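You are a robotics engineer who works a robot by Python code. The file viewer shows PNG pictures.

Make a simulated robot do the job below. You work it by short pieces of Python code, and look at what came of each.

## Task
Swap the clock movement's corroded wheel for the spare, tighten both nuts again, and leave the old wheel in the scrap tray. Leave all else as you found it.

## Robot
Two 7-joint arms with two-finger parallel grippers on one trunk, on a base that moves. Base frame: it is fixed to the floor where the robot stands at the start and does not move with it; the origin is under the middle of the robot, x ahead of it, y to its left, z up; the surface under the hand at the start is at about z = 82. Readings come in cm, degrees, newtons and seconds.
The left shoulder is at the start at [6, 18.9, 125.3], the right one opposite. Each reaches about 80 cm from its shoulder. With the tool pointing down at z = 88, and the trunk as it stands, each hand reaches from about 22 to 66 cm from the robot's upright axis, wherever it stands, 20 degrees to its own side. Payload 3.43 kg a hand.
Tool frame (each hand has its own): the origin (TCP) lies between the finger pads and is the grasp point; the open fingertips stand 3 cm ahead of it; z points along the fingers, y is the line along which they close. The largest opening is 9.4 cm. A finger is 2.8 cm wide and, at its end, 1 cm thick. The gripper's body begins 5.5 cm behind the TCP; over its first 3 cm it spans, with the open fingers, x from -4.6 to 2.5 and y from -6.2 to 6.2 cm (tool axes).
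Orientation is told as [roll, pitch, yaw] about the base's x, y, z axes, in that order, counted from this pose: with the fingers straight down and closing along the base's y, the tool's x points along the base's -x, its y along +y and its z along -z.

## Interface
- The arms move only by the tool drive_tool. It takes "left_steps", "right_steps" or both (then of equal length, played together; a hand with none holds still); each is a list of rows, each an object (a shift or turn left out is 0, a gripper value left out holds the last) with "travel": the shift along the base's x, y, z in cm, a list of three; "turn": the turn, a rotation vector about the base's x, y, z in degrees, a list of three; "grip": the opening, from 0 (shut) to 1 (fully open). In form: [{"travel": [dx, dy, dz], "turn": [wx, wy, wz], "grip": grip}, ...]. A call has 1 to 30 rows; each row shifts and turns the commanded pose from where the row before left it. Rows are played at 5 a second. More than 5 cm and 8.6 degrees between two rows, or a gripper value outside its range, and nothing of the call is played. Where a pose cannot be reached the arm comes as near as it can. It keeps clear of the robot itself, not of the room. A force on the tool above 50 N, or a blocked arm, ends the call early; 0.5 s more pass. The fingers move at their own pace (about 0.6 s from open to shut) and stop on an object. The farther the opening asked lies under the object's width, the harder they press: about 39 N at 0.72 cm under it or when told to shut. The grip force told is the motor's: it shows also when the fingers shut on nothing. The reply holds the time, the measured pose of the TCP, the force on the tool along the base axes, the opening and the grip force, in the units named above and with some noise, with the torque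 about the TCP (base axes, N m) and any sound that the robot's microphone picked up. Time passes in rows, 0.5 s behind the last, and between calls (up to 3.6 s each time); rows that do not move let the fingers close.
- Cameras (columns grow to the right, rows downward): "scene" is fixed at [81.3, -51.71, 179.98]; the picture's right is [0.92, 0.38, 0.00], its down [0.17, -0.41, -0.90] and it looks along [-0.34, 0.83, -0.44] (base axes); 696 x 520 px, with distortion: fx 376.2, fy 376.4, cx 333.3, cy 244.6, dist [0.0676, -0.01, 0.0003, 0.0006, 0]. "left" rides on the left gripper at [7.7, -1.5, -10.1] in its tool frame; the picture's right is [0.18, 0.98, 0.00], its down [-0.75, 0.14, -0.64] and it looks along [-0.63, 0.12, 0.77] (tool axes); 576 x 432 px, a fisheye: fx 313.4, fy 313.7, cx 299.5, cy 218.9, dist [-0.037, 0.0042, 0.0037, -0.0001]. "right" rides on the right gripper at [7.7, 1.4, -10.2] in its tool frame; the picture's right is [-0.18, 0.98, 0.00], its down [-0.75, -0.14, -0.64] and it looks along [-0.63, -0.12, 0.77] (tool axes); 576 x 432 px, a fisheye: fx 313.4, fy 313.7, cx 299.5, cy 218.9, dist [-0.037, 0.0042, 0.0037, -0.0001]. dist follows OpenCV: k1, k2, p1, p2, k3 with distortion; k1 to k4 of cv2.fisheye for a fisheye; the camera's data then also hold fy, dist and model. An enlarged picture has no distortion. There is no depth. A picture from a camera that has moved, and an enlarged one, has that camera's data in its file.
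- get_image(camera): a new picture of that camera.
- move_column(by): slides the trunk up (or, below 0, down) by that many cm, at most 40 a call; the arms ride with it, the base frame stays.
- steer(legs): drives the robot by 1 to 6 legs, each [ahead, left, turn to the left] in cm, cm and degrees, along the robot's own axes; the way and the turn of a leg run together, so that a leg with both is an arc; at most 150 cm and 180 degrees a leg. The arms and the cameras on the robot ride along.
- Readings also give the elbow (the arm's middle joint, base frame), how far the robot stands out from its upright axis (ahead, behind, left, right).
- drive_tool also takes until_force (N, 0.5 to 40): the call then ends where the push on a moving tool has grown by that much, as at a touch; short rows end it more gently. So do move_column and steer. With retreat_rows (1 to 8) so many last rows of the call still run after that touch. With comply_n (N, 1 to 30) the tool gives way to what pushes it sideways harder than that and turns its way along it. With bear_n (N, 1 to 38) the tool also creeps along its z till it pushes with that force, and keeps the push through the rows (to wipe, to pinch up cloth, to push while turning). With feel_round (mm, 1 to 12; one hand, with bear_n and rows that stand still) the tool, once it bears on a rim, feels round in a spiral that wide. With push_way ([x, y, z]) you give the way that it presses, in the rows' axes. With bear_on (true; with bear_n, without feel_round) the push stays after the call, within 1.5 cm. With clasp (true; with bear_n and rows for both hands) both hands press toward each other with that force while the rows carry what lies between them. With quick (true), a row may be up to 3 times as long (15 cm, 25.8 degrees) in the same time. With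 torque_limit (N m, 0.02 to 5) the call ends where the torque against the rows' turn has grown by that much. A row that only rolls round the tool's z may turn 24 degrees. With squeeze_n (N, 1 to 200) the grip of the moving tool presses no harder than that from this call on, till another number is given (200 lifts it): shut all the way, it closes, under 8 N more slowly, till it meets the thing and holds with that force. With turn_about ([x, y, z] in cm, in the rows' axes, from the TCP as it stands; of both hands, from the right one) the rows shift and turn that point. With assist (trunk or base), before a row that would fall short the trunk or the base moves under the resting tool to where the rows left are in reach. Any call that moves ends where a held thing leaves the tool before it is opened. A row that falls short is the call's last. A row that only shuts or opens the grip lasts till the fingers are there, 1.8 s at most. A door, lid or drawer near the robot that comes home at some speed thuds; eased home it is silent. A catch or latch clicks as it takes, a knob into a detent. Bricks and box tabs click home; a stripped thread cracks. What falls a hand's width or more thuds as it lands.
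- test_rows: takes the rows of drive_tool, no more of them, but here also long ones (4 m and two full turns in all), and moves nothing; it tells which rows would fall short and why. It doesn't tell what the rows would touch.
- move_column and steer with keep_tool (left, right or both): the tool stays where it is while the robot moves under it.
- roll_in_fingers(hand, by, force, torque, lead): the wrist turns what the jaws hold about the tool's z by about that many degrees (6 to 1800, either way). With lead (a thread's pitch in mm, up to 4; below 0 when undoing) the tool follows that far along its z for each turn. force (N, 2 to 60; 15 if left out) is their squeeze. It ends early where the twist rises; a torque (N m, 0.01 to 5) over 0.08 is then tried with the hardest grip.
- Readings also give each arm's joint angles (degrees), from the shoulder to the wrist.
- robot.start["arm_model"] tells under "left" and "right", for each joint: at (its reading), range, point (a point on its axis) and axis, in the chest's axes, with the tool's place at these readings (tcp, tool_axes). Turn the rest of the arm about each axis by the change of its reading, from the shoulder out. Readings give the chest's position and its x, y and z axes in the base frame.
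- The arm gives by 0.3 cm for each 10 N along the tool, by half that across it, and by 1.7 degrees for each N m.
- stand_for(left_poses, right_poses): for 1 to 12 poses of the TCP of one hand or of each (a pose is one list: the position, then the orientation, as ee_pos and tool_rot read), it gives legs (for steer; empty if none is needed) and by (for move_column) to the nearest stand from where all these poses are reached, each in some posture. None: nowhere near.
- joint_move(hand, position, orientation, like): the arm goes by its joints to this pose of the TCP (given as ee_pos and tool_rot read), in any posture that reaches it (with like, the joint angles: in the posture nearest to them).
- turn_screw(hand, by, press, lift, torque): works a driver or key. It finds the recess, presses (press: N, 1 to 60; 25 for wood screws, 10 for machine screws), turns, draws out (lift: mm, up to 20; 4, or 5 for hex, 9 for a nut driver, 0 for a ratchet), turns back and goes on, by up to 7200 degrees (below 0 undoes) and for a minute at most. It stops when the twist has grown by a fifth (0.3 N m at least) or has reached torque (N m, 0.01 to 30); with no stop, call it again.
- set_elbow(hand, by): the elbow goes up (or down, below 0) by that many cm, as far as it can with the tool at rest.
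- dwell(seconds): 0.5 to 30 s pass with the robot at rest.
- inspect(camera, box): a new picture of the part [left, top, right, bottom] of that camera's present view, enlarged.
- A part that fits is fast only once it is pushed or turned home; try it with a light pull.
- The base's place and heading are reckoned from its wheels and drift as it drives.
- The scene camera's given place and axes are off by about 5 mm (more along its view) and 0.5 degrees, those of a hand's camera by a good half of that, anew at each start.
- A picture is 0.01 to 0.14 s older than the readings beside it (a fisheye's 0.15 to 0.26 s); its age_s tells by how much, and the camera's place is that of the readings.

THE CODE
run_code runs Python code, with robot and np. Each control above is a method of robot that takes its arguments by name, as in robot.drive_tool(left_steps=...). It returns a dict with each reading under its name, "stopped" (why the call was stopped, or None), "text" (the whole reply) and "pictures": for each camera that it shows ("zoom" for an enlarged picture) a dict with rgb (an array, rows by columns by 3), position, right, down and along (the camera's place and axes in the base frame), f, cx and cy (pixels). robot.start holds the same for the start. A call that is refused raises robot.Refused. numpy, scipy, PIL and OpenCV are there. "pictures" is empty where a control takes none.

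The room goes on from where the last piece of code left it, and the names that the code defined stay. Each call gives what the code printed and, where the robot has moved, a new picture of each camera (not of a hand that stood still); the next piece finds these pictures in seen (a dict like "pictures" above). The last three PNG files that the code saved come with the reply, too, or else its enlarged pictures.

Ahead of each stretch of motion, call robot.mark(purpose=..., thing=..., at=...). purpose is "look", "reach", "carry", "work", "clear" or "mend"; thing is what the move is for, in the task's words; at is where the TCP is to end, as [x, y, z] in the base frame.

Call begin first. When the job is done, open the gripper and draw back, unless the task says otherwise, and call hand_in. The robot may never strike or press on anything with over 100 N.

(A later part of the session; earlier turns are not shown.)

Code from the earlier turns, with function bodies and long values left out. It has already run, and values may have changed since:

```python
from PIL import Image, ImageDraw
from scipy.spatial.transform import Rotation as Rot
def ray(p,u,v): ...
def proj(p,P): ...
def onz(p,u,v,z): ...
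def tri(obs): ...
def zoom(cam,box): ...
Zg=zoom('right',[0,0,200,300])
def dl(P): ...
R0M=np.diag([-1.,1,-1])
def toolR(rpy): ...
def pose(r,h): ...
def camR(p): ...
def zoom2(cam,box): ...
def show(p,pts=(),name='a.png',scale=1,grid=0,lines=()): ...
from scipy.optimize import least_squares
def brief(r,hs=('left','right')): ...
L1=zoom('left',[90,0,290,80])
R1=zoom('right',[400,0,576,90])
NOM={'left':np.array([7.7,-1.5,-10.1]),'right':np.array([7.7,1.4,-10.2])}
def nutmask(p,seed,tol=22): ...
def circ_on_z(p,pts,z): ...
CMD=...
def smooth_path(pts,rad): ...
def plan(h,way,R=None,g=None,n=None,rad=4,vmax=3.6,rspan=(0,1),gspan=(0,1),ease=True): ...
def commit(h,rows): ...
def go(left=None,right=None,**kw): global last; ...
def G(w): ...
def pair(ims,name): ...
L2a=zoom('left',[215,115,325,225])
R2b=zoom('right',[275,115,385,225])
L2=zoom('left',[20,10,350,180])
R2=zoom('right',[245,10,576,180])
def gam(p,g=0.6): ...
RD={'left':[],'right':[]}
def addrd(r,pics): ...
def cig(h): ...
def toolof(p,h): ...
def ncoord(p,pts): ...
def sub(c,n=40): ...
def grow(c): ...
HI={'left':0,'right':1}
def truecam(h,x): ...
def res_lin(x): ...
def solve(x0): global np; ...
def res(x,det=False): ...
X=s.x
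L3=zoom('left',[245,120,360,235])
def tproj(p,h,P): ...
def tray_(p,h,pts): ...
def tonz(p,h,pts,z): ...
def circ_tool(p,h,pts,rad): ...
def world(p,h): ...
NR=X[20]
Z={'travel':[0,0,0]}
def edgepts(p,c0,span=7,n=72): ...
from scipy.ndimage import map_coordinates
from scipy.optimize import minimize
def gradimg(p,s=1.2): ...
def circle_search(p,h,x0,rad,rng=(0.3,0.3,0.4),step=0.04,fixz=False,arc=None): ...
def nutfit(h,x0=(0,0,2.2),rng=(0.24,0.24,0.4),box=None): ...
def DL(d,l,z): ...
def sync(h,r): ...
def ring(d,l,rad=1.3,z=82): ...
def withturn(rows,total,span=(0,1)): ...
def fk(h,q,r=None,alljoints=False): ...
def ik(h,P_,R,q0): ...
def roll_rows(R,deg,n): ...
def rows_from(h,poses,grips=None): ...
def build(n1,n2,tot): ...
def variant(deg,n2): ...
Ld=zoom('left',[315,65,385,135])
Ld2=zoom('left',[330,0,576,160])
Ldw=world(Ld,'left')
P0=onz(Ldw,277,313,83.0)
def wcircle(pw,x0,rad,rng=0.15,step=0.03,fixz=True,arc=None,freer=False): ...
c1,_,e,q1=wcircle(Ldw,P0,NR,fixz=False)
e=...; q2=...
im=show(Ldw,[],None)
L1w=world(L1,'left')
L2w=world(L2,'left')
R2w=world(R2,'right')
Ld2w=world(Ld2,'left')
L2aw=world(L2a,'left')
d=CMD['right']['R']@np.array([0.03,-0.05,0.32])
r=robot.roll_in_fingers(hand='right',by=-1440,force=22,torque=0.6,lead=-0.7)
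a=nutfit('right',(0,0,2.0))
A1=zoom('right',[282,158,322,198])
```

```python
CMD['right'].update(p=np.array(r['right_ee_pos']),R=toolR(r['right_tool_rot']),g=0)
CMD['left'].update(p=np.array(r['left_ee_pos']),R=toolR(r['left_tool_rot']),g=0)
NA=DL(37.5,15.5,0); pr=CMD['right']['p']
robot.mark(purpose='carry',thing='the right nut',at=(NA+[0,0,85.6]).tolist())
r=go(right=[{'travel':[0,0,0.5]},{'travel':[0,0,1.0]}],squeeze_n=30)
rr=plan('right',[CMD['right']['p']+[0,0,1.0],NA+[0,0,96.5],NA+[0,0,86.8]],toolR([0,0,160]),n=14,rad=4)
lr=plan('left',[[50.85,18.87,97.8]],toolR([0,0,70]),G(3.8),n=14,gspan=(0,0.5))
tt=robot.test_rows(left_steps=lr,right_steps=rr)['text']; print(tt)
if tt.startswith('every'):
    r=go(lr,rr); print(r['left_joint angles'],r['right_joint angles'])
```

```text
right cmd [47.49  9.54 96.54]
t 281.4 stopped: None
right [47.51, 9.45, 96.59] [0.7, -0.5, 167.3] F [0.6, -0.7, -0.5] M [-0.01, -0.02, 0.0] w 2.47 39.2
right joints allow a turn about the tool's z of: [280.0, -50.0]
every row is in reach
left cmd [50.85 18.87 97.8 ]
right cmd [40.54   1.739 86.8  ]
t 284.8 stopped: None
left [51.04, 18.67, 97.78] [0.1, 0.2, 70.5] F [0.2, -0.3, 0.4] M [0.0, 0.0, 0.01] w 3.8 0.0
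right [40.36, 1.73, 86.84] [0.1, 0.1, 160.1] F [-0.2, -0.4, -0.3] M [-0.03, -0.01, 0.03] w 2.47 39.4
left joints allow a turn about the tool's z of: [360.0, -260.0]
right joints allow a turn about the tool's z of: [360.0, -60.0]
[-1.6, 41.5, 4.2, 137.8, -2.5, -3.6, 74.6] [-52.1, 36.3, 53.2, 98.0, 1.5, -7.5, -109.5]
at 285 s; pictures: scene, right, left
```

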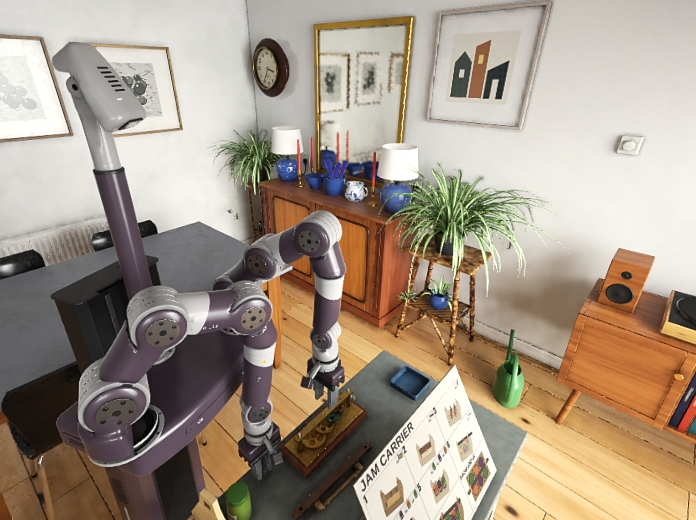

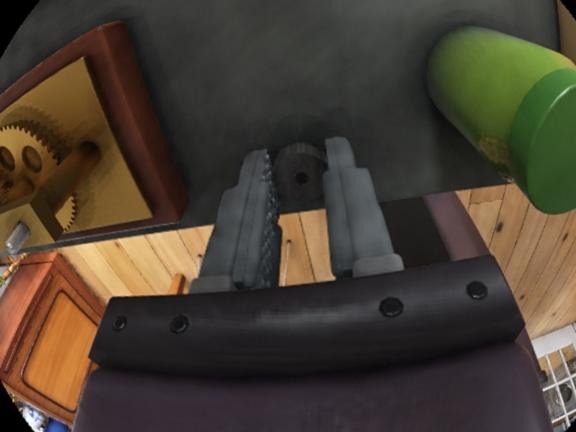

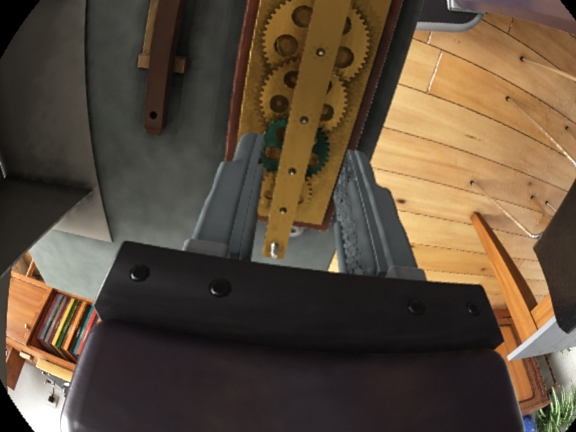

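```python
addrd(r,seen)
r=go(right=[{'travel':[0,0,-0.5]},{'travel':[0,0,-0.3]}]+[{'travel':[0,0,-0.12]}]*8,until_force=2.5)
a=nutfit('right',(0.12,-0.02,2.15))
L4=zoom('left',[230,0,390,130]);L4b=zoom('left',[230,120,350,270])
pair([a[2],show(L4,name=None),show(L4b,name=None)],'a.png')
```

```text
right cmd [40.47  1.64 85.73]
t 286.8 stopped: stopped in row 7 (right hand): the force on the tool changed by as much as was asked; the commanded pose now lies on the row's line, as far along as the tool got
right [40.47, 1.64, 85.73] [0.1, 0.1, 160.1] F [-0.1, -0.6, 0.0] M [0.01, -0.01, 0.02] w 2.47 39.4
right joints allow a turn about the tool's z of: [360.0, -60.0]
stopped in row 7 (right hand): the force on the tool changed by as much as was asked; the commanded pose now lies on the row's line, as far along as the tool got
right nut in tool [ 0.108 -0.03   2.144] 3.288 tool [39.915  1.825 85.765] nut world [40.032  1.814 83.621]
at 287 s; pictures: scene, right, a.png
```

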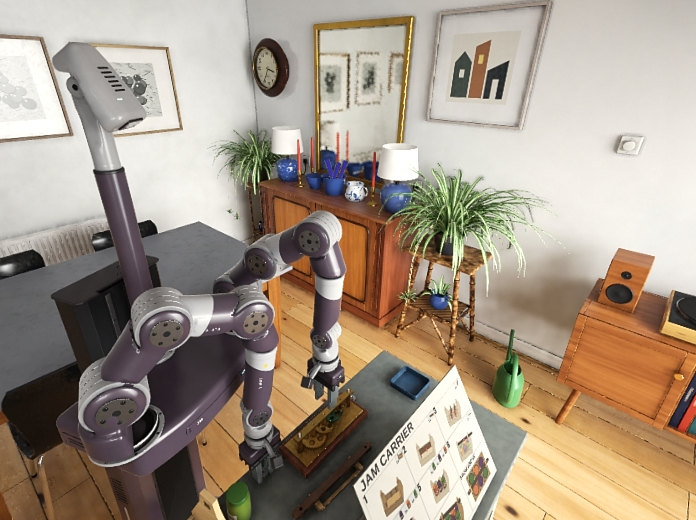

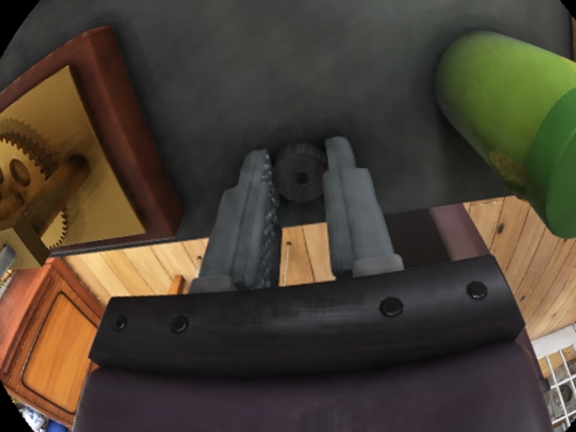

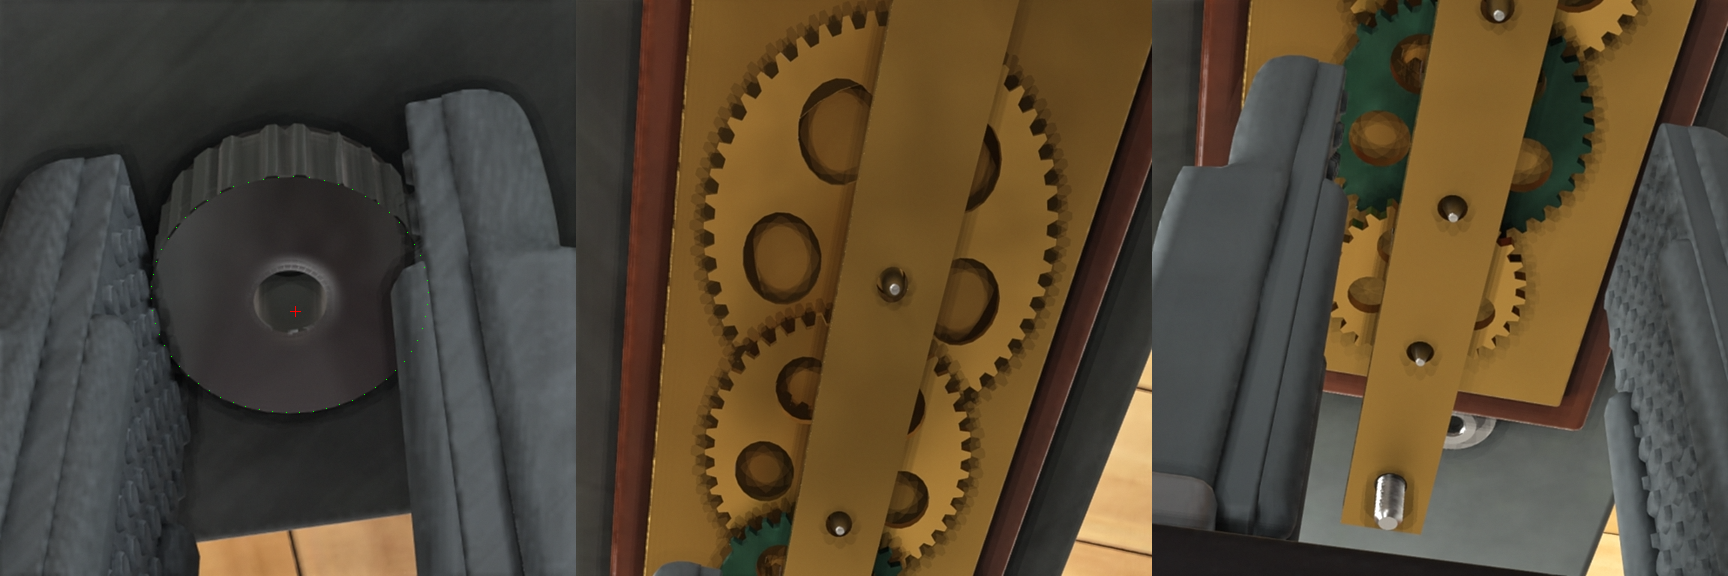

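```python
addrd(r,seen)
NUTA_POSE=(np.array(r['right_ee_pos']),a)
TC={h:truecam(h,X) for h in HI}
RC={h:cig(h)[1] for h in HI}
def truecam(h,x=None): return TC[h]
def cig(h): return NOM[h],RC[h]
for h in HI: print(h,np.array([x[0] for x in RD[h]])-NOM[h])
t,R=toolof(L4,'left'); print(t,Rot.from_matrix(R@R0M).as_euler('xyz',degrees=True))
L4w=world(L4,'left');L4bw=world(L4b,'left')
L1w=world(L1,'left');L2w=world(L2,'left');R2w=world(R2,'right');Ld2w=world(Ld2,'left');L2aw=world(L2a,'left');R2bw=world(R2b,'right');R1w=world(R1,'right')
H1=tri([(L4w,316,284),(Ld2w,414,416),(R2bw,553,64)]);H2=tri([(L4w,263,524),(Ld2w,317.5,436),(R2w,180.5,437),(L2w,385,432)])
H3=tri([(L4bw,300,208),(Ld2w,239,452),(R2w,236.5,427),(L2w,435,441.5)]);H4=tri([(L4bw,268,353),(Ld2w,175.5,465.5),(L2aw,141,59)])
print(H1,H2,H3,H4,sep='\n')
for z in (7.1,7.3,7.5):
    Q=np.r_[tonz(L4,'left',[(316,284),(263,524)],z),tonz(L4b,'left',[(300,208),(268,353)],z)]
    E1=np.r_[tonz(L4,'left',[(311,0),(211,560)],z),tonz(L4b,'left',[(190,523)],z)];E2=np.r_[tonz(L4,'left',[(441,0),(306,560)],z),tonz(L4b,'left',[(269,533)],z)]
    print(z,Q[:,:2].ravel(),np.diff(Q[:,0]),E1[:,:2].ravel(),E2[:,:2].ravel())
```

```text
left [[ 0.078  0.169 -0.138]
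 [ 0.075  0.149 -0.064]
 [ 0.005  0.227 -0.103]
 [ 0.057  0.116 -0.211]
 [ 0.019  0.003 -0.067]
 [ 0.113 -0.037 -0.205]
 [-0.043  0.066  0.009]
 [ 0.069 -0.068 -0.14 ]
 [-0.167  0.041 -0.166]
 [-0.167  0.041 -0.166]]
right [[ 0.197  0.013  0.201]
 [ 0.106  0.192 -0.116]
 [ 0.116 -0.051  0.01 ]
 [ 0.318 -0.02   0.022]
 [ 0.339  0.174  0.032]
 [ 0.328  0.146  0.043]
 [ 0.325  0.02   0.053]
 [ 0.378  0.02   0.085]
 [ 0.103 -0.222 -0.024]
 [-0.26  -0.053 -0.028]
 [-0.003 -0.057  0.026]
 [-0.42   0.052 -0.015]]
[51.066 18.845 97.954] [-0.034  0.188 70.46 ]
(array([49.199, 14.135, 90.549]), [0.19, 0.11, 0.19])
(array([50.699, 18.221, 90.538]), [0.2, 0.16, 0.17, 0.09])
(array([51.976, 21.708, 90.566]), [0.24, 0.1, 0.22, 0.04])
(array([53.16 , 24.743, 90.642]), [0.2, 0.1, 0.14])
7.1 [ 5.034 -0.026  0.78  -0.087 -2.876 -0.16  -6.161 -0.209] [-4.254 -3.657 -3.284] [  8.477  -0.932  -0.163  -0.986 -11.163  -1.148] [  8.826   0.905   0.205   0.93  -11.15    0.596]
7.3 [ 5.006 -0.008  0.702 -0.069 -2.997 -0.143 -6.319 -0.192] [-4.303 -3.699 -3.322] [  8.488  -0.925  -0.251  -0.979 -11.379  -1.143] [  8.841   0.934   0.12    0.959 -11.365   0.621]
7.5 [ 4.977  0.01   0.624 -0.052 -3.117 -0.127 -6.477 -0.176] [-4.352 -3.741 -3.36 ] [  8.499  -0.917  -0.34   -0.972 -11.595  -1.138] [  8.856   0.963   0.036   0.989 -11.581   0.647]
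at 287 s; pictures: none, as the robot has not moved
```

```python
top=onz(L2aw,559,63,90.55); o,d=ray(L2aw,557,42); k=((top-o)[:2]@d[:2])/(d[:2]@d[:2]); print('thickness',top[2]-(o+k*d)[2])
top=onz(world(L3,'left'),441,178,90.55); o,d=ray(world(L3,'left'),439,148); k=((top-o)[:2]@d[:2])/(d[:2]@d[:2]); print('thickness',top[2]-(o+k*d)[2])
robot.mark(purpose='reach',thing='the bridge',at=[51.0,18.85,93.1])
CMD['right']['g']=G(2.5)
rr=[dict(Z,grip=G(3.2)),dict(Z,grip=G(3.8)),{'travel':[0,0,0.5]}]+plan('right',[CMD['right']['p']+[0,0,9.5]],n=6)
Rl=CMD['left']['R']; d=Rl@np.array([0,-0.075,4.8])
lr=plan('left',[CMD['left']['p']+d],Rot.from_rotvec([0,0,-0.93],degrees=True).as_matrix()@Rl,G(3.0),n=9,rspan=(0,0.5))
r=go(lr,rr); addrd(r,seen)
L5=zoom('left',[230,0,390,130]);L5b=zoom('left',[230,120,360,270]);R5=zoom('right',[0,0,200,260])
pair([show(L5,name=None),show(L5b,name=None),show(R5,name=None)],'a.png')
```

```text
thickness 0.6685259586651426
thickness 0.6569397629993716
left cmd [50.92  18.844 93.   ]
right cmd [40.47  1.64 95.73]
t 289.2 stopped: None
left [51.0, 18.8, 93.13] [0.0, 0.2, 69.6] F [-0.2, -0.2, 0.1] M [0.03, 0.01, 0.02] w 2.99 0.0
right [40.33, 1.52, 95.71] [0.0, 0.1, 160.2] F [0.0, -0.2, 0.1] M [0.0, -0.01, -0.01] w 3.78 0.1
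left joints allow a turn about the tool's z of: [240.0, -100.0]
right joints allow a turn about the tool's z of: [80.0, -140.0]
at 289 s; pictures: scene, right, left, a.png
```

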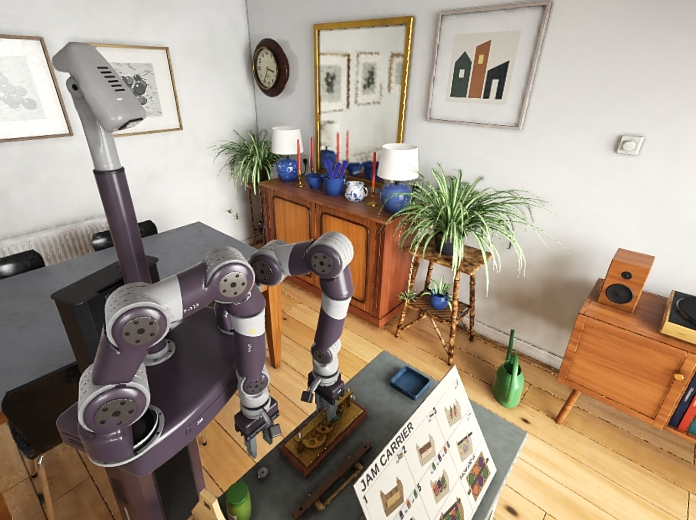

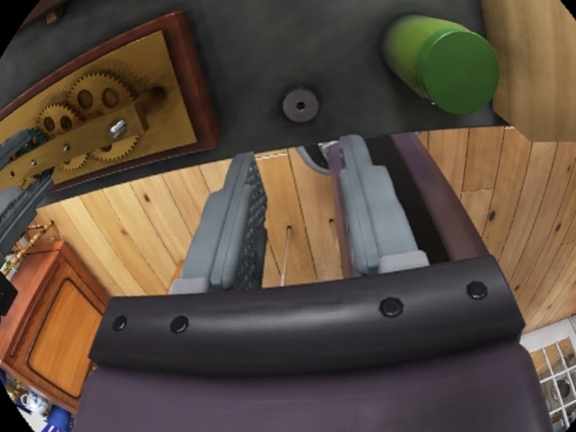

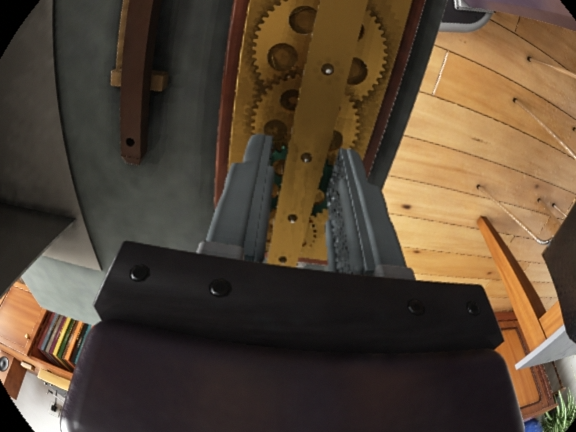

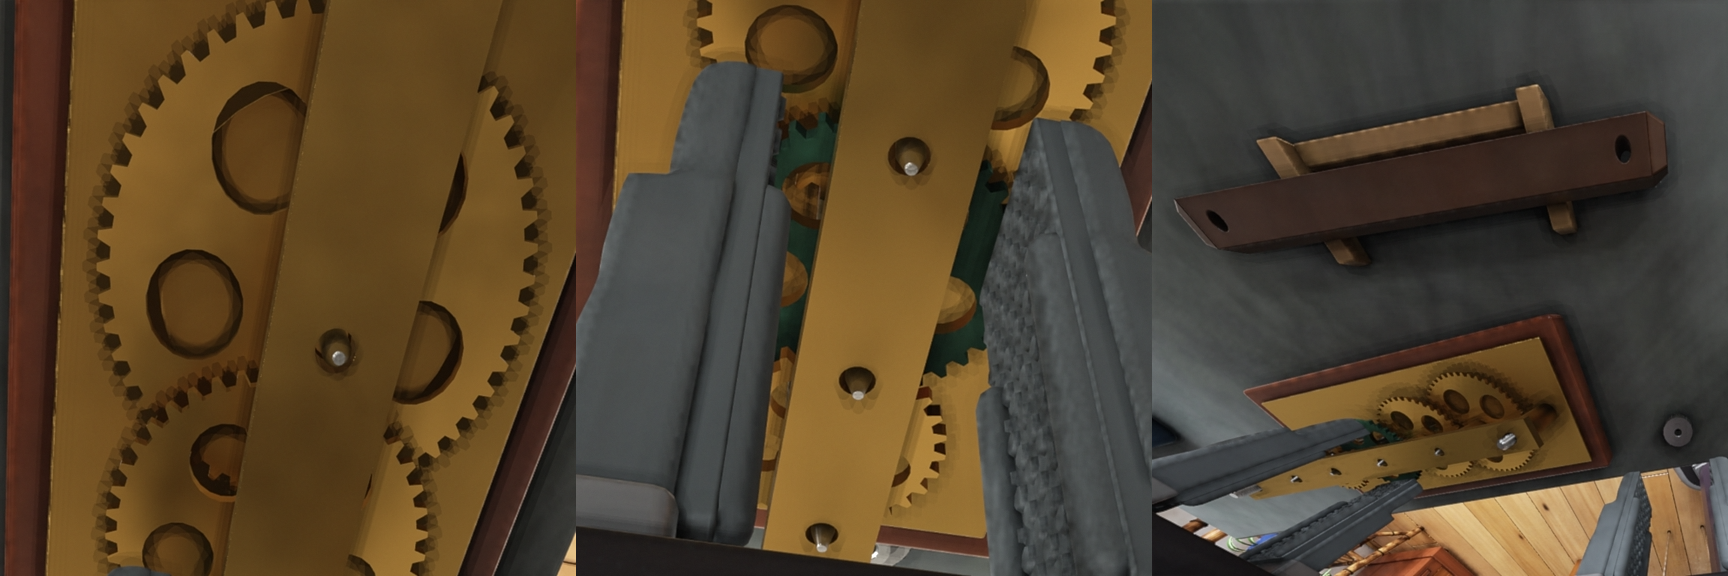

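```python
HS=np.array([0,4.32,8.03,11.35])
def tzoom(h,P,half=22):
    raw=RAW[h]; t,R=toolof(raw,h); u,v=proj(world(raw,h),t+R@np.array(P))[0]
    u=np.clip(u,half,576-half); v=np.clip(v,half,432-half)
    return zoom(h,[int(u-half),int(v-half),int(u+half),int(v+half)])
RAW={}
def refresh(h): RAW[h]=robot.get_image(camera=h)['pictures'][h]
def bridge_pose(x1,y,z,slope=0,rng=0.15,idx=(0,1,2,3),name='a.png'):
    refresh('left'); rays=[];ims=[];ps=[]
    for i in idx:
        g=np.array([x1-HS[i],y+slope*(x1-HS[i]),z]); p=tzoom('left',g,30); ps.append(p)
        x,e,q=circle_search(p,'left',g,0.26*1.0,(rng,rng,0),0.03,fixz=True); rays.append(x-TC['left'][0])
        im=show(p,[],None); d=ImageDraw.Draw(im)
        for u,v in q[::2]: d.point((u,v),fill=(0,255,0))
        ims.append(im.resize((384,384)))
    c=TC['left'][0]; rays=np.array(rays)
    def f(w): Q=c+rays*((w[2]-c[2])/rays[:,2])[:,None]; xs=w[0]-HS[list(idx)]; return np.r_[Q[:,0]-xs,Q[:,1]-(w[1]+w[3]*xs)]
    s=least_squares(f,[x1,y,z,slope]); pair(ims,name); print('bridge x1,y,z',s.x[:3],'deg',np.degrees(s.x[3]).round(2),'res',s.fun); return s.x,ps
BP,_=bridge_pose(5.0,0,2.6)
```

```text
bridge x1,y,z [ 4.982 -0.017  2.643] deg 0.14 res [-0.002  0.005 -0.002 -0.     0.002 -0.002 -0.     0.001]
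at 289 s; pictures: a.png
```

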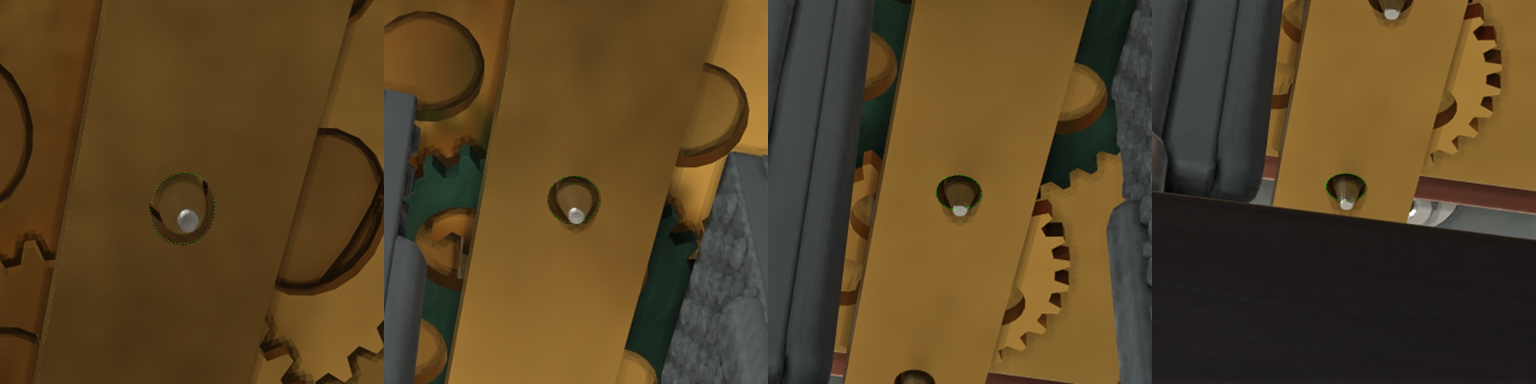

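```python
r=go([{'travel':[0,0,-0.22]},dict(Z,grip=0),Z,Z],squeeze_n=200); addrd(r,seen)
print(r['text'])
BP0,BPims=bridge_pose(5.0,0,2.42)
REF={'r':r,'raw':RAW['left'],'z':[zoom('left',b) for b in ([200,0,420,140],[200,100,400,270],[90,0,250,180])],'cmd':{k:np.copy(v) for k,v in CMD['left'].items()}}
pair([show(p,name=None) for p in REF['z']],'b.png')
```

```text
left cmd [50.92  18.844 92.78 ]
t 290.5 stopped: None
left [50.86, 18.81, 92.96] [0.1, 0.3, 69.6] F [-2.2, 2.9, 0.6] M [0.16, 0.0, -0.03] w 1.75 39.0
left joints allow a turn about the tool's z of: [240.0, -100.0]
clock: 290.5
left_ee_pos: [50.86, 18.81, 92.96]
left_tool_rot: [0.1, 0.3, 69.6]
left_ft_force: [-2.2, 2.9, 0.6]
left_mean force: [-1.46, 1.07, 0.25]
left_moment: [0.16, 0.0, -0.03]
left_gripper_width: 1.75
left_gripper_force: 39.0
left_joint angles: [-1.6, 49.3, 9.7, 130.9, -1.4, -9.7, 72.5]
left_elbow: [51.84, 18.56, 140.55]
right_ee_pos: [40.32, 1.54, 95.71]
right_tool_rot: [0.0, 0.1, 160.2]
right_ft_force: [0.1, 0.5, 0.2]
right_mean force: [0.11, -0.37, 0.09]
right_moment: [-0.04, -0.01, 0.0]
right_gripper_width: 3.78
right_gripper_force: 0.1
right_joint angles: [-51.8, 24.1, 40.1, 117.1, 5.9, -1.4, -114.2]
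right_elbow: [38.56, -0.7, 143.41]
left joints allow a turn about the tool's z of: [240.0, -100.0]
trunk travel left (down, up): [-82.4, 16.6]
robot x, y, heading: [18.73, 0.28, -0.1]
stands out: [40.2, 23.0, 25.7, 28.0]
chest position: [18.82, 0.84, 125.12]
chest axes: [[1.0, -0.0001, -0.001], [0.0001, 1.0, -0.0009], [0.001, 0.0009, 1.0]]
bridge x1,y,z [ 5.026 -0.142  2.336] deg 0.01 res [-0.02   0.017  0.031 -0.028 -0.001 -0.001  0.005 -0.003]
at 291 s; pictures: scene, left, a.png, b.png
```

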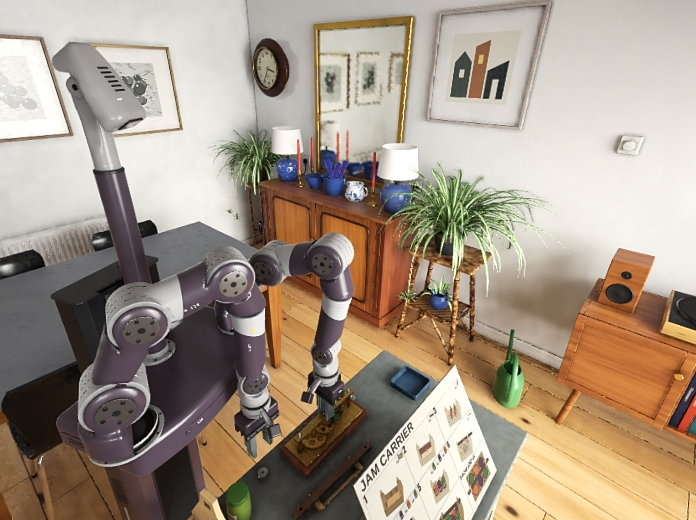

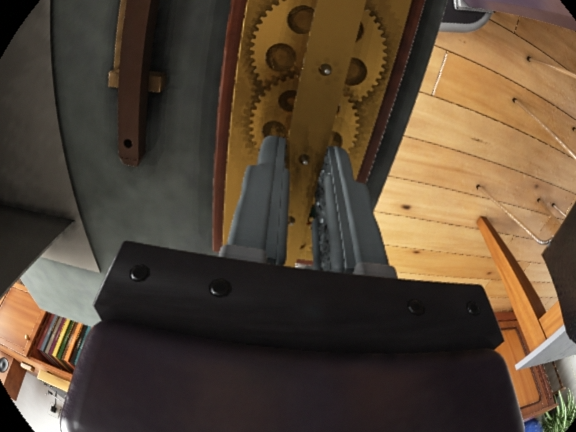

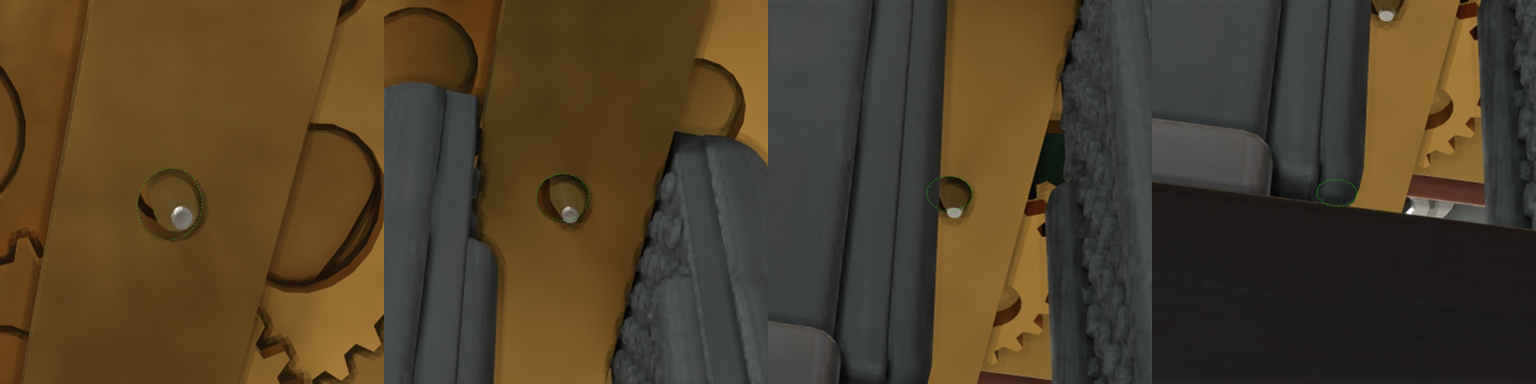

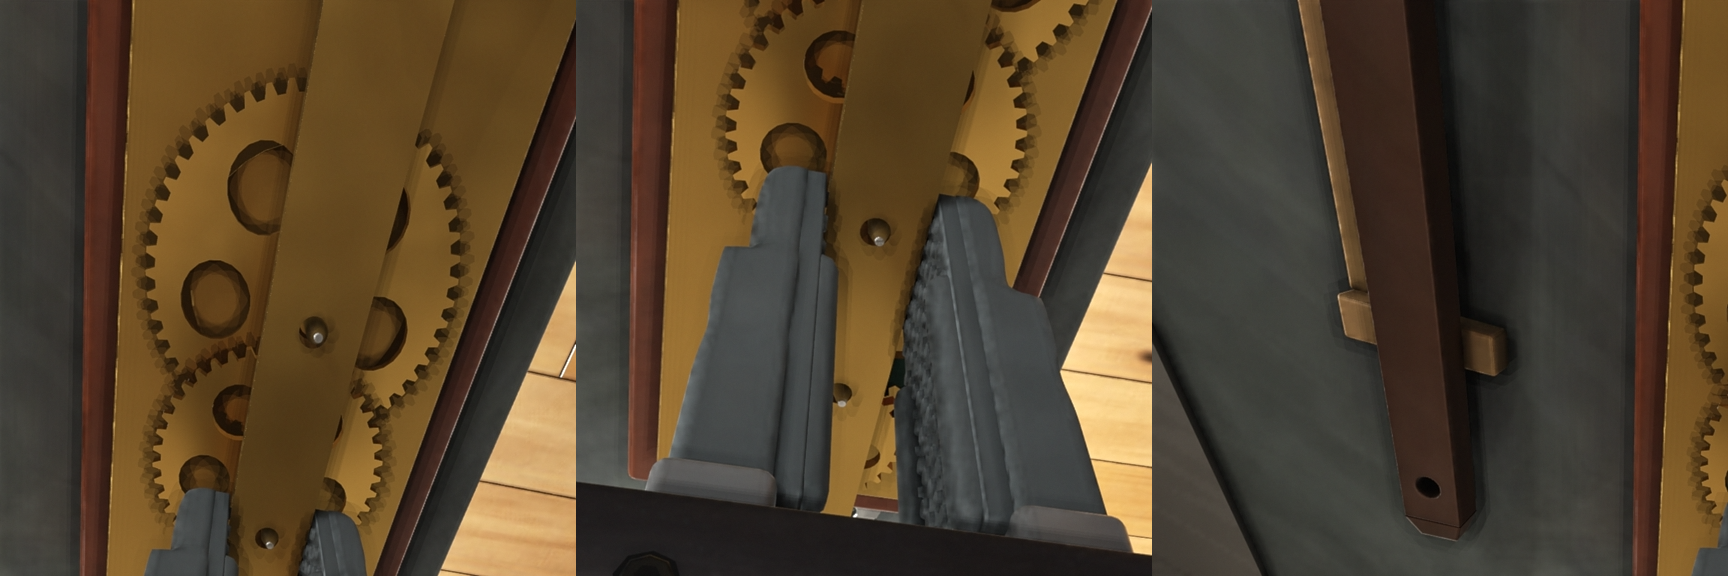

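```python
robot.mark(purpose='carry',thing='the bridge',at=(DL(46.3,55.5,85.3)).tolist())
dy=CMD['left']['R']@np.array([0,0.04,0])
r=go([{'travel':(dy+[0,0,0.2]).tolist()},{'travel':[0,0,0.4]}]+[{'travel':[0,0,0.5]}]*5,until_force=10); addrd(r,seen)
BP1,_=bridge_pose(5.0,-0.1,2.4,idx=(0,1))
R6=zoom('right',[0,40,200,220]); S=zoom('scene',[285,380,375,470]); pair([show(R6,name=None),show(S,name=None)],'b.png')
```

```text
left cmd [50.883 18.859 95.88 ]
t 292.4 stopped: None
left [51.0, 18.87, 96.03] [0.0, 0.3, 69.6] F [0.1, 0.4, -2.2] M [-0.03, -0.01, 0.01] w 1.75 38.8
left joints allow a turn about the tool's z of: [360.0, -100.0]
bridge x1,y,z [ 4.97  -0.126  2.462] deg 0.06 res [0. 0. 0. 0.]
at 292 s; pictures: scene, left, a.png, b.png
```

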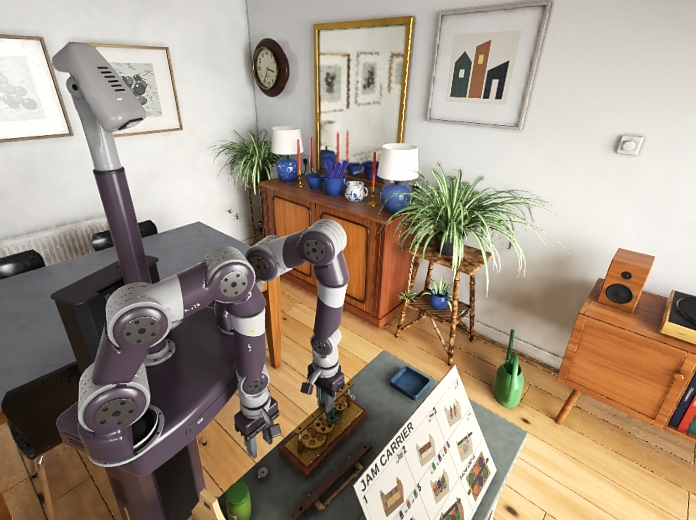

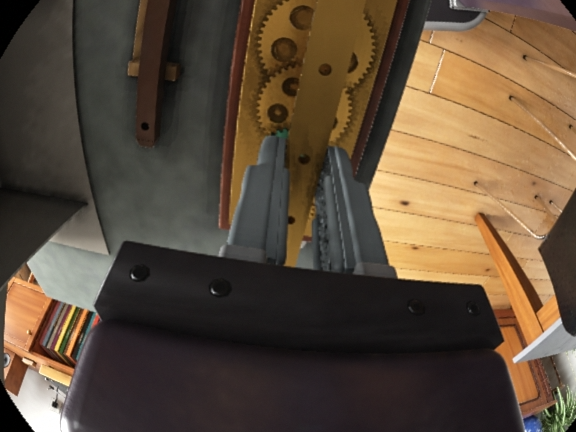

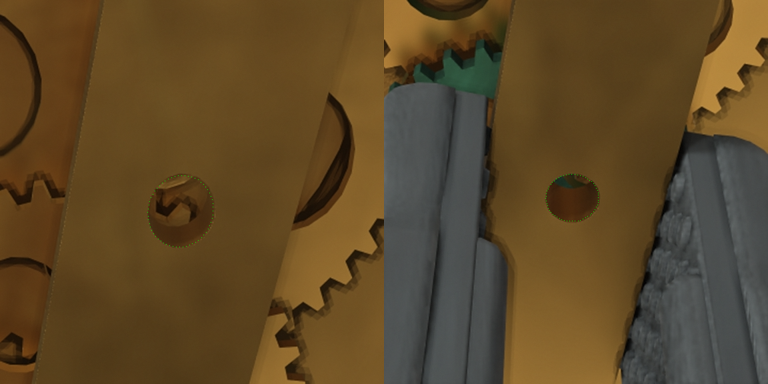

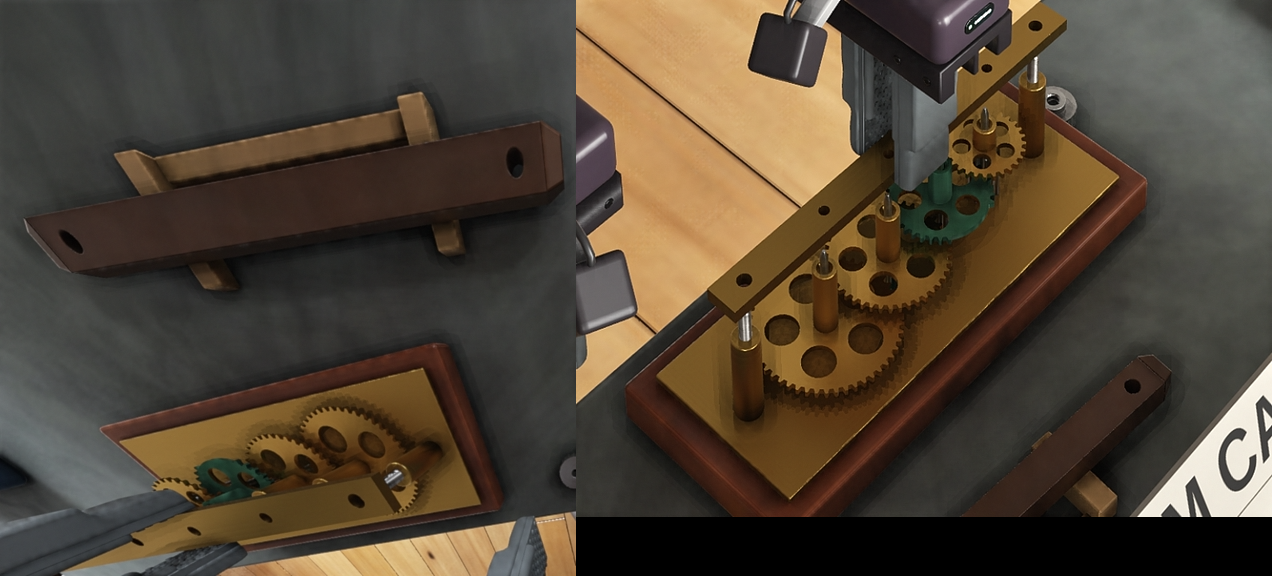

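```python
REF2={'r':r,'raw':RAW['left'],'z':[zoom('left',b) for b in ([200,0,420,140],[200,100,400,270],[90,0,250,180])],'cmd':{k:np.copy(v) for k,v in CMD['left'].items()}}
Zgw=world(Zg,'right')
def vert(p,base,top,zb=82.2):
    B=onz(p,*base,zb); o,d=ray(p,*top); k=((B-o)[:2]@d[:2])/(d[:2]@d[:2]); T=o+k*d; return B,T,dl(B)
print('grater',vert(Zgw,(190,478),(130,513)))
print('purple',vert(Zgw,(222,505),(193,529)))
print('orange',vert(Zgw,(335,488),(313,513)))
print('green',onz(Zgw,30,432,82.2),dl(onz(Zgw,30,432,82.2)))
print('carrier tops',onz(Zgw,38,388,98),onz(Zgw,93,437,98))
Z3w=world(zoom('right',[0,0,576,432]),'right')
blk=[onz(Zgw,*a,z) for a,z in [((210,462),82.2),((203,463),83.7),((44,415),83.7)]]; print(blk,[dl(b) for b in blk])
print('pins',[dl(onz(Zgw,*a,83.9)) for a in [(132,442),(176,445),(88,438)]])
```

```text
grater (array([ 50.279, -61.548,  82.2  ]), array([ 49.941, -61.639,  91.498]), array([ 68.298, -40.639,  82.2  ]))
purple (array([ 57.8  , -62.316,  82.2  ]), array([ 57.832, -62.304,  88.581]), array([ 75.628, -38.789,  82.2  ]))
orange (array([ 57.761, -35.299,  82.2  ]), array([ 57.424, -35.53 ,  89.121]), array([ 66.35 , -13.415,  82.2  ]))
green [ 37.199 -77.926  82.2  ] [ 61.607 -60.503  82.2  ]
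carrier tops [ 32.836 -35.371  98.   ] [ 36.901 -36.617  98.   ]
[array([ 47.801, -54.089,  82.2  ]), array([ 47.118, -53.119,  83.7  ]), array([ 35.321, -68.217,  83.7  ])] [array([ 63.417, -34.478,  82.2  ]), array([ 62.445, -33.8  ,  83.7  ]), array([ 56.522, -52.023,  83.7  ])]
pins [array([ 59.493, -42.365,  83.9  ]), array([ 58.94, -35.65,  83.9 ]), array([ 59.823, -48.788,  83.9  ])]
at 292 s; pictures: 197_zoom.png, 198_zoom.png, 199_zoom.png
```

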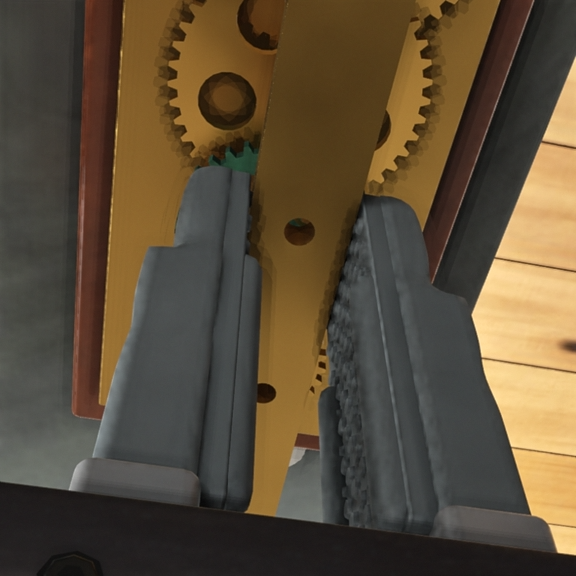

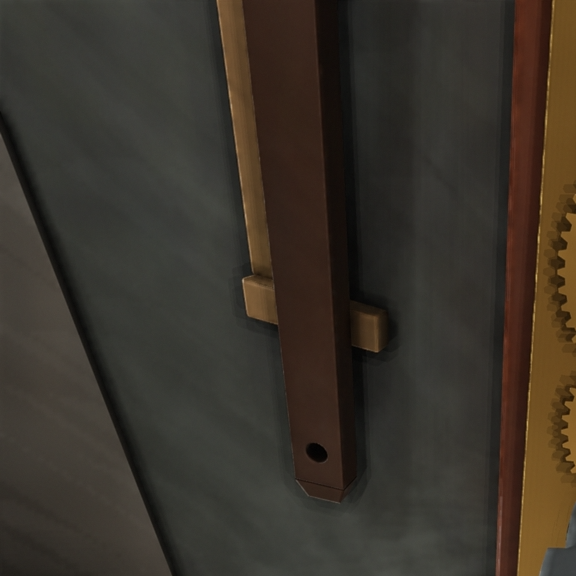

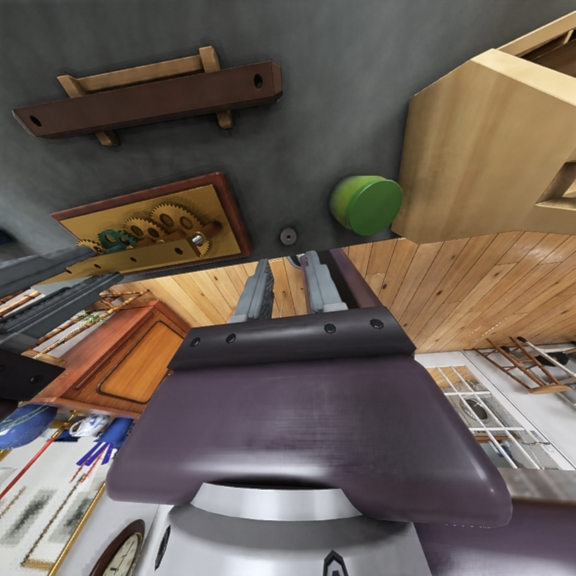

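```python
pl=CMD['left']['p']; BR=DL(46.3,55.8,0)
lr=plan('left',[pl+[0,0,1.8],BR+[0,0,97.3],BR+[0,0,86.6]],toolR([0,0,-20.5]),n=28,rad=4,rspan=(0.08,0.76))
rr=plan('right',[[46,-1,103],[58,-19,105],[53,-47,104],[40.5,-63,100]],toolR([0,0,32]),G(2.6),n=28,rad=12)
print(max(np.linalg.norm(w['travel']) for w in rr),max(np.linalg.norm(w['turn']) for w in lr))
p=pl.copy();yaw=69.5
for w in lr:
    p=p+w['travel'];yaw+=w['turn'][2]; e=np.array([np.cos(np.radians(yaw)),np.sin(np.radians(yaw)),0])*11.4; print(dl(p).round(1),round(yaw),dl(p-e)[:2].round(1))
print(robot.test_rows(left_steps=lr,right_steps=rr)['text'])
```

```text
3.7020950009477356 6.272408963585442
[41.4 35.1 96. ] 70 [41.3 23.7]
[41.4 35.1 96.3] 70 [41.3 23.7]
[41.4 35.2 96.8] 69 [41.2 23.8]
[41.5 35.8 97.3] 67 [41.  24.4]
[41.7 36.7 97.5] 64 [40.6 25.3]
[42.  37.8 97.6] 60 [40.1 26.6]
[42.3 39.2 97.6] 55 [39.3 28.2]
[42.7 40.6 97.6] 48 [38.5 30. ]
[43.  42.1 97.6] 42 [37.7 32. ]
[43.4 43.6 97.5] 36 [37.  34.1]
[43.7 45.  97.5] 29 [36.3 36.4]
[44.1 46.5 97.5] 23 [35.8 38.7]
[44.4 47.9 97.4] 17 [35.3 41.1]
[44.8 49.4 97.4] 11 [35.  43.6]
[45.1 50.9 97.4] 4 [34.7 46.2]
[45.5 52.3 97.3] -2 [34.6 48.8]
[45.8 53.8 97. ] -8 [34.7 51.4]
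[46.1 54.9 96.2] -13 [34.8 53.6]
[46.3 55.6 94.9] -17 [34.9 54.9]
[46.3 55.8 93.4] -19 [34.9 55.6]
[46.3 55.8 91.9] -20 [34.9 55.8]
[46.3 55.8 90.5] -20 [34.9 55.8]
[46.3 55.8 89.3] -20 [34.9 55.8]
[46.3 55.8 88.3] -20 [34.9 55.8]
[46.3 55.8 87.6] -20 [34.9 55.8]
[46.3 55.8 87. ] -20 [34.9 55.8]
[46.3 55.8 86.7] -20 [34.9 55.8]
[46.3 55.8 86.6] -20 [34.9 55.8]
every row is in reach
at 292 s; pictures: scene
```

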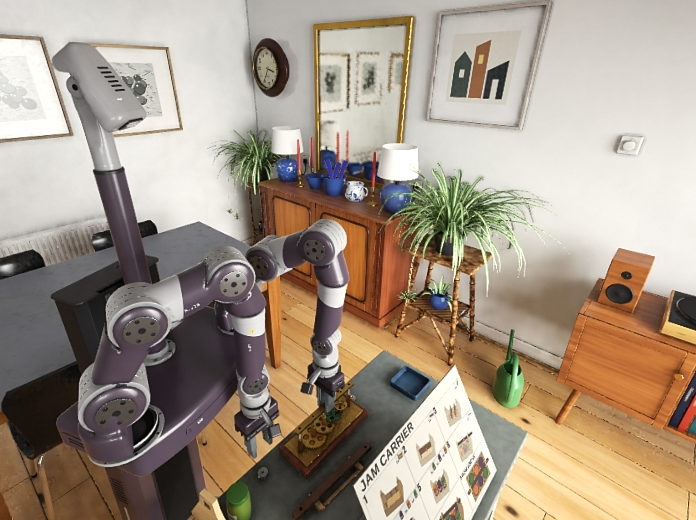

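```python
r=go(lr,rr); addrd(r,seen); print(r['left_joint angles'],r['right_joint angles'])
BP2,_=bridge_pose(4.97,-0.12,2.46,idx=(0,1))
```

```text
left cmd [62.592 36.599 86.6  ]
right cmd [ 40.5 -63.  100. ]
t 299.5 stopped: None
left [62.59, 36.6, 86.65] [-0.2, 0.2, -20.0] F [-0.3, -0.7, -1.9] M [-0.03, -0.01, 0.01] w 1.75 39.5
right [40.28, -62.95, 99.93] [0.0, 0.1, 32.4] F [-0.4, 0.1, -0.6] M [0.02, 0.02, 0.0] w 2.66 0.0
left joints allow a turn about the tool's z of: [130.0, -210.0]
right joints allow a turn about the tool's z of: [270.0, -70.0]
[24.5, 71.4, -0.3, 93.7, 0.3, 15.3, -44.8] [70.9, 55.0, 2.8, 85.6, 0.0, 36.5, -103.3]
bridge x1,y,z [ 4.981 -0.13   2.428] deg 0.08 res [0. 0. 0. 0.]
at 299 s; pictures: scene, right, left, a.png
```

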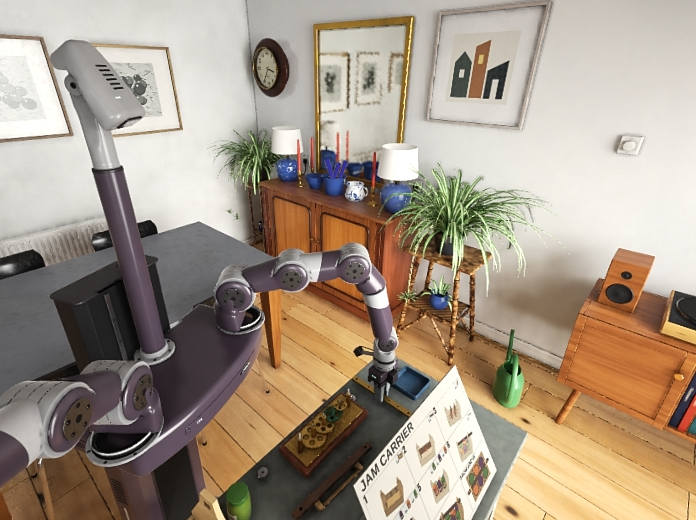

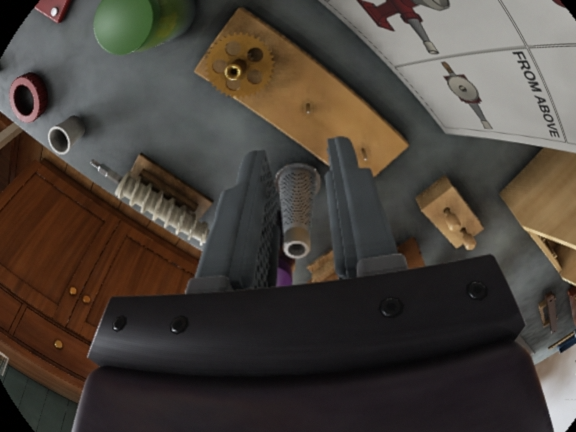

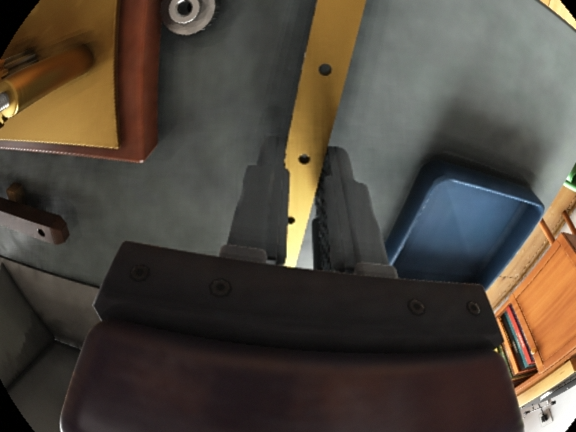

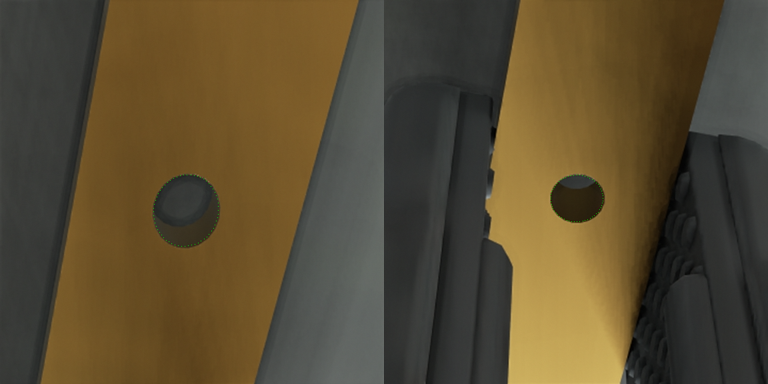

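```python
R7=zoom('right',[185,15,295,115]); R7b=zoom('right',[250,0,576,260]); R7w=world(R7,'right'); R7bw=world(R7b,'right')
pair([show(R7,name=None),show(R7b,name=None)],'a.png')
rw=world(seen['right'],'right')
print('sheet foot',[dl(onz(rw,*a,82.4)) for a in [(445,133),(380,58),(322,0)]])
print('pins',[dl(onz(rw,*a,83.9)) for a in [(308,103),(363,149)]])
```

```text
sheet foot [array([ 52.302, -32.013,  82.4  ]), array([ 52.308, -42.209,  82.4  ]), array([ 52.037, -49.285,  82.4  ])]
pins [array([ 59.462, -44.124,  83.9  ]), array([ 59.294, -37.43 ,  83.9  ])]
at 299 s; pictures: a.png
```

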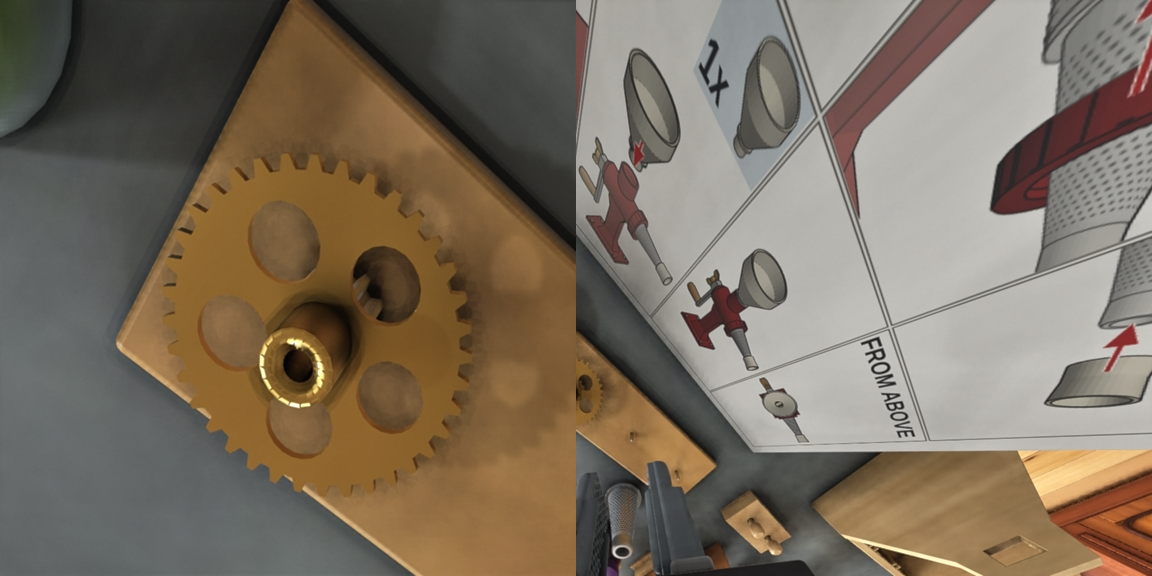

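```python
robot.mark(purpose='carry',thing='the bridge',at=(BR+[0,0,85.3]).tolist())
r=go([{'travel':[0,0,-0.6]},{'travel':[0,0,-0.4]}]+[{'travel':[0,0,-0.12]}]*8,until_force=3.5); addrd(r,seen)
BP3,_=bridge_pose(4.97,-0.12,2.44,idx=(0,1))
BRPARK=dict(p=CMD['left']['p'].copy(),R=CMD['left']['R'].copy(),r=r,tool=toolof(RAW['left'],'left'))
S=zoom('scene',[345,365,425,430]); L8=zoom('left',[0,0,200,170]); pair([show(S,name=None),show(L8,name=None)],'b.png')
```

```text
left cmd [62.8  36.61 85.1 ]
t 301.9 stopped: stopped in row 10 (left hand): the force on the tool changed by as much as was asked; the commanded pose now lies on the row's line, as far along as the tool got
left [62.8, 36.61, 85.1] [-0.2, 0.2, -20.0] F [-0.2, 0.0, -2.0] M [0.01, 0.04, 0.03] w 1.75 39.0
left joints allow a turn about the tool's z of: [130.0, -210.0]
stopped in row 10 (left hand): the force on the tool changed by as much as was asked; the commanded pose now lies on the row's line, as far along as the tool got
bridge x1,y,z [ 4.977 -0.129  2.436] deg 0.07 res [ 0.  0.  0. -0.]
at 302 s; pictures: scene, left, a.png, b.png
```

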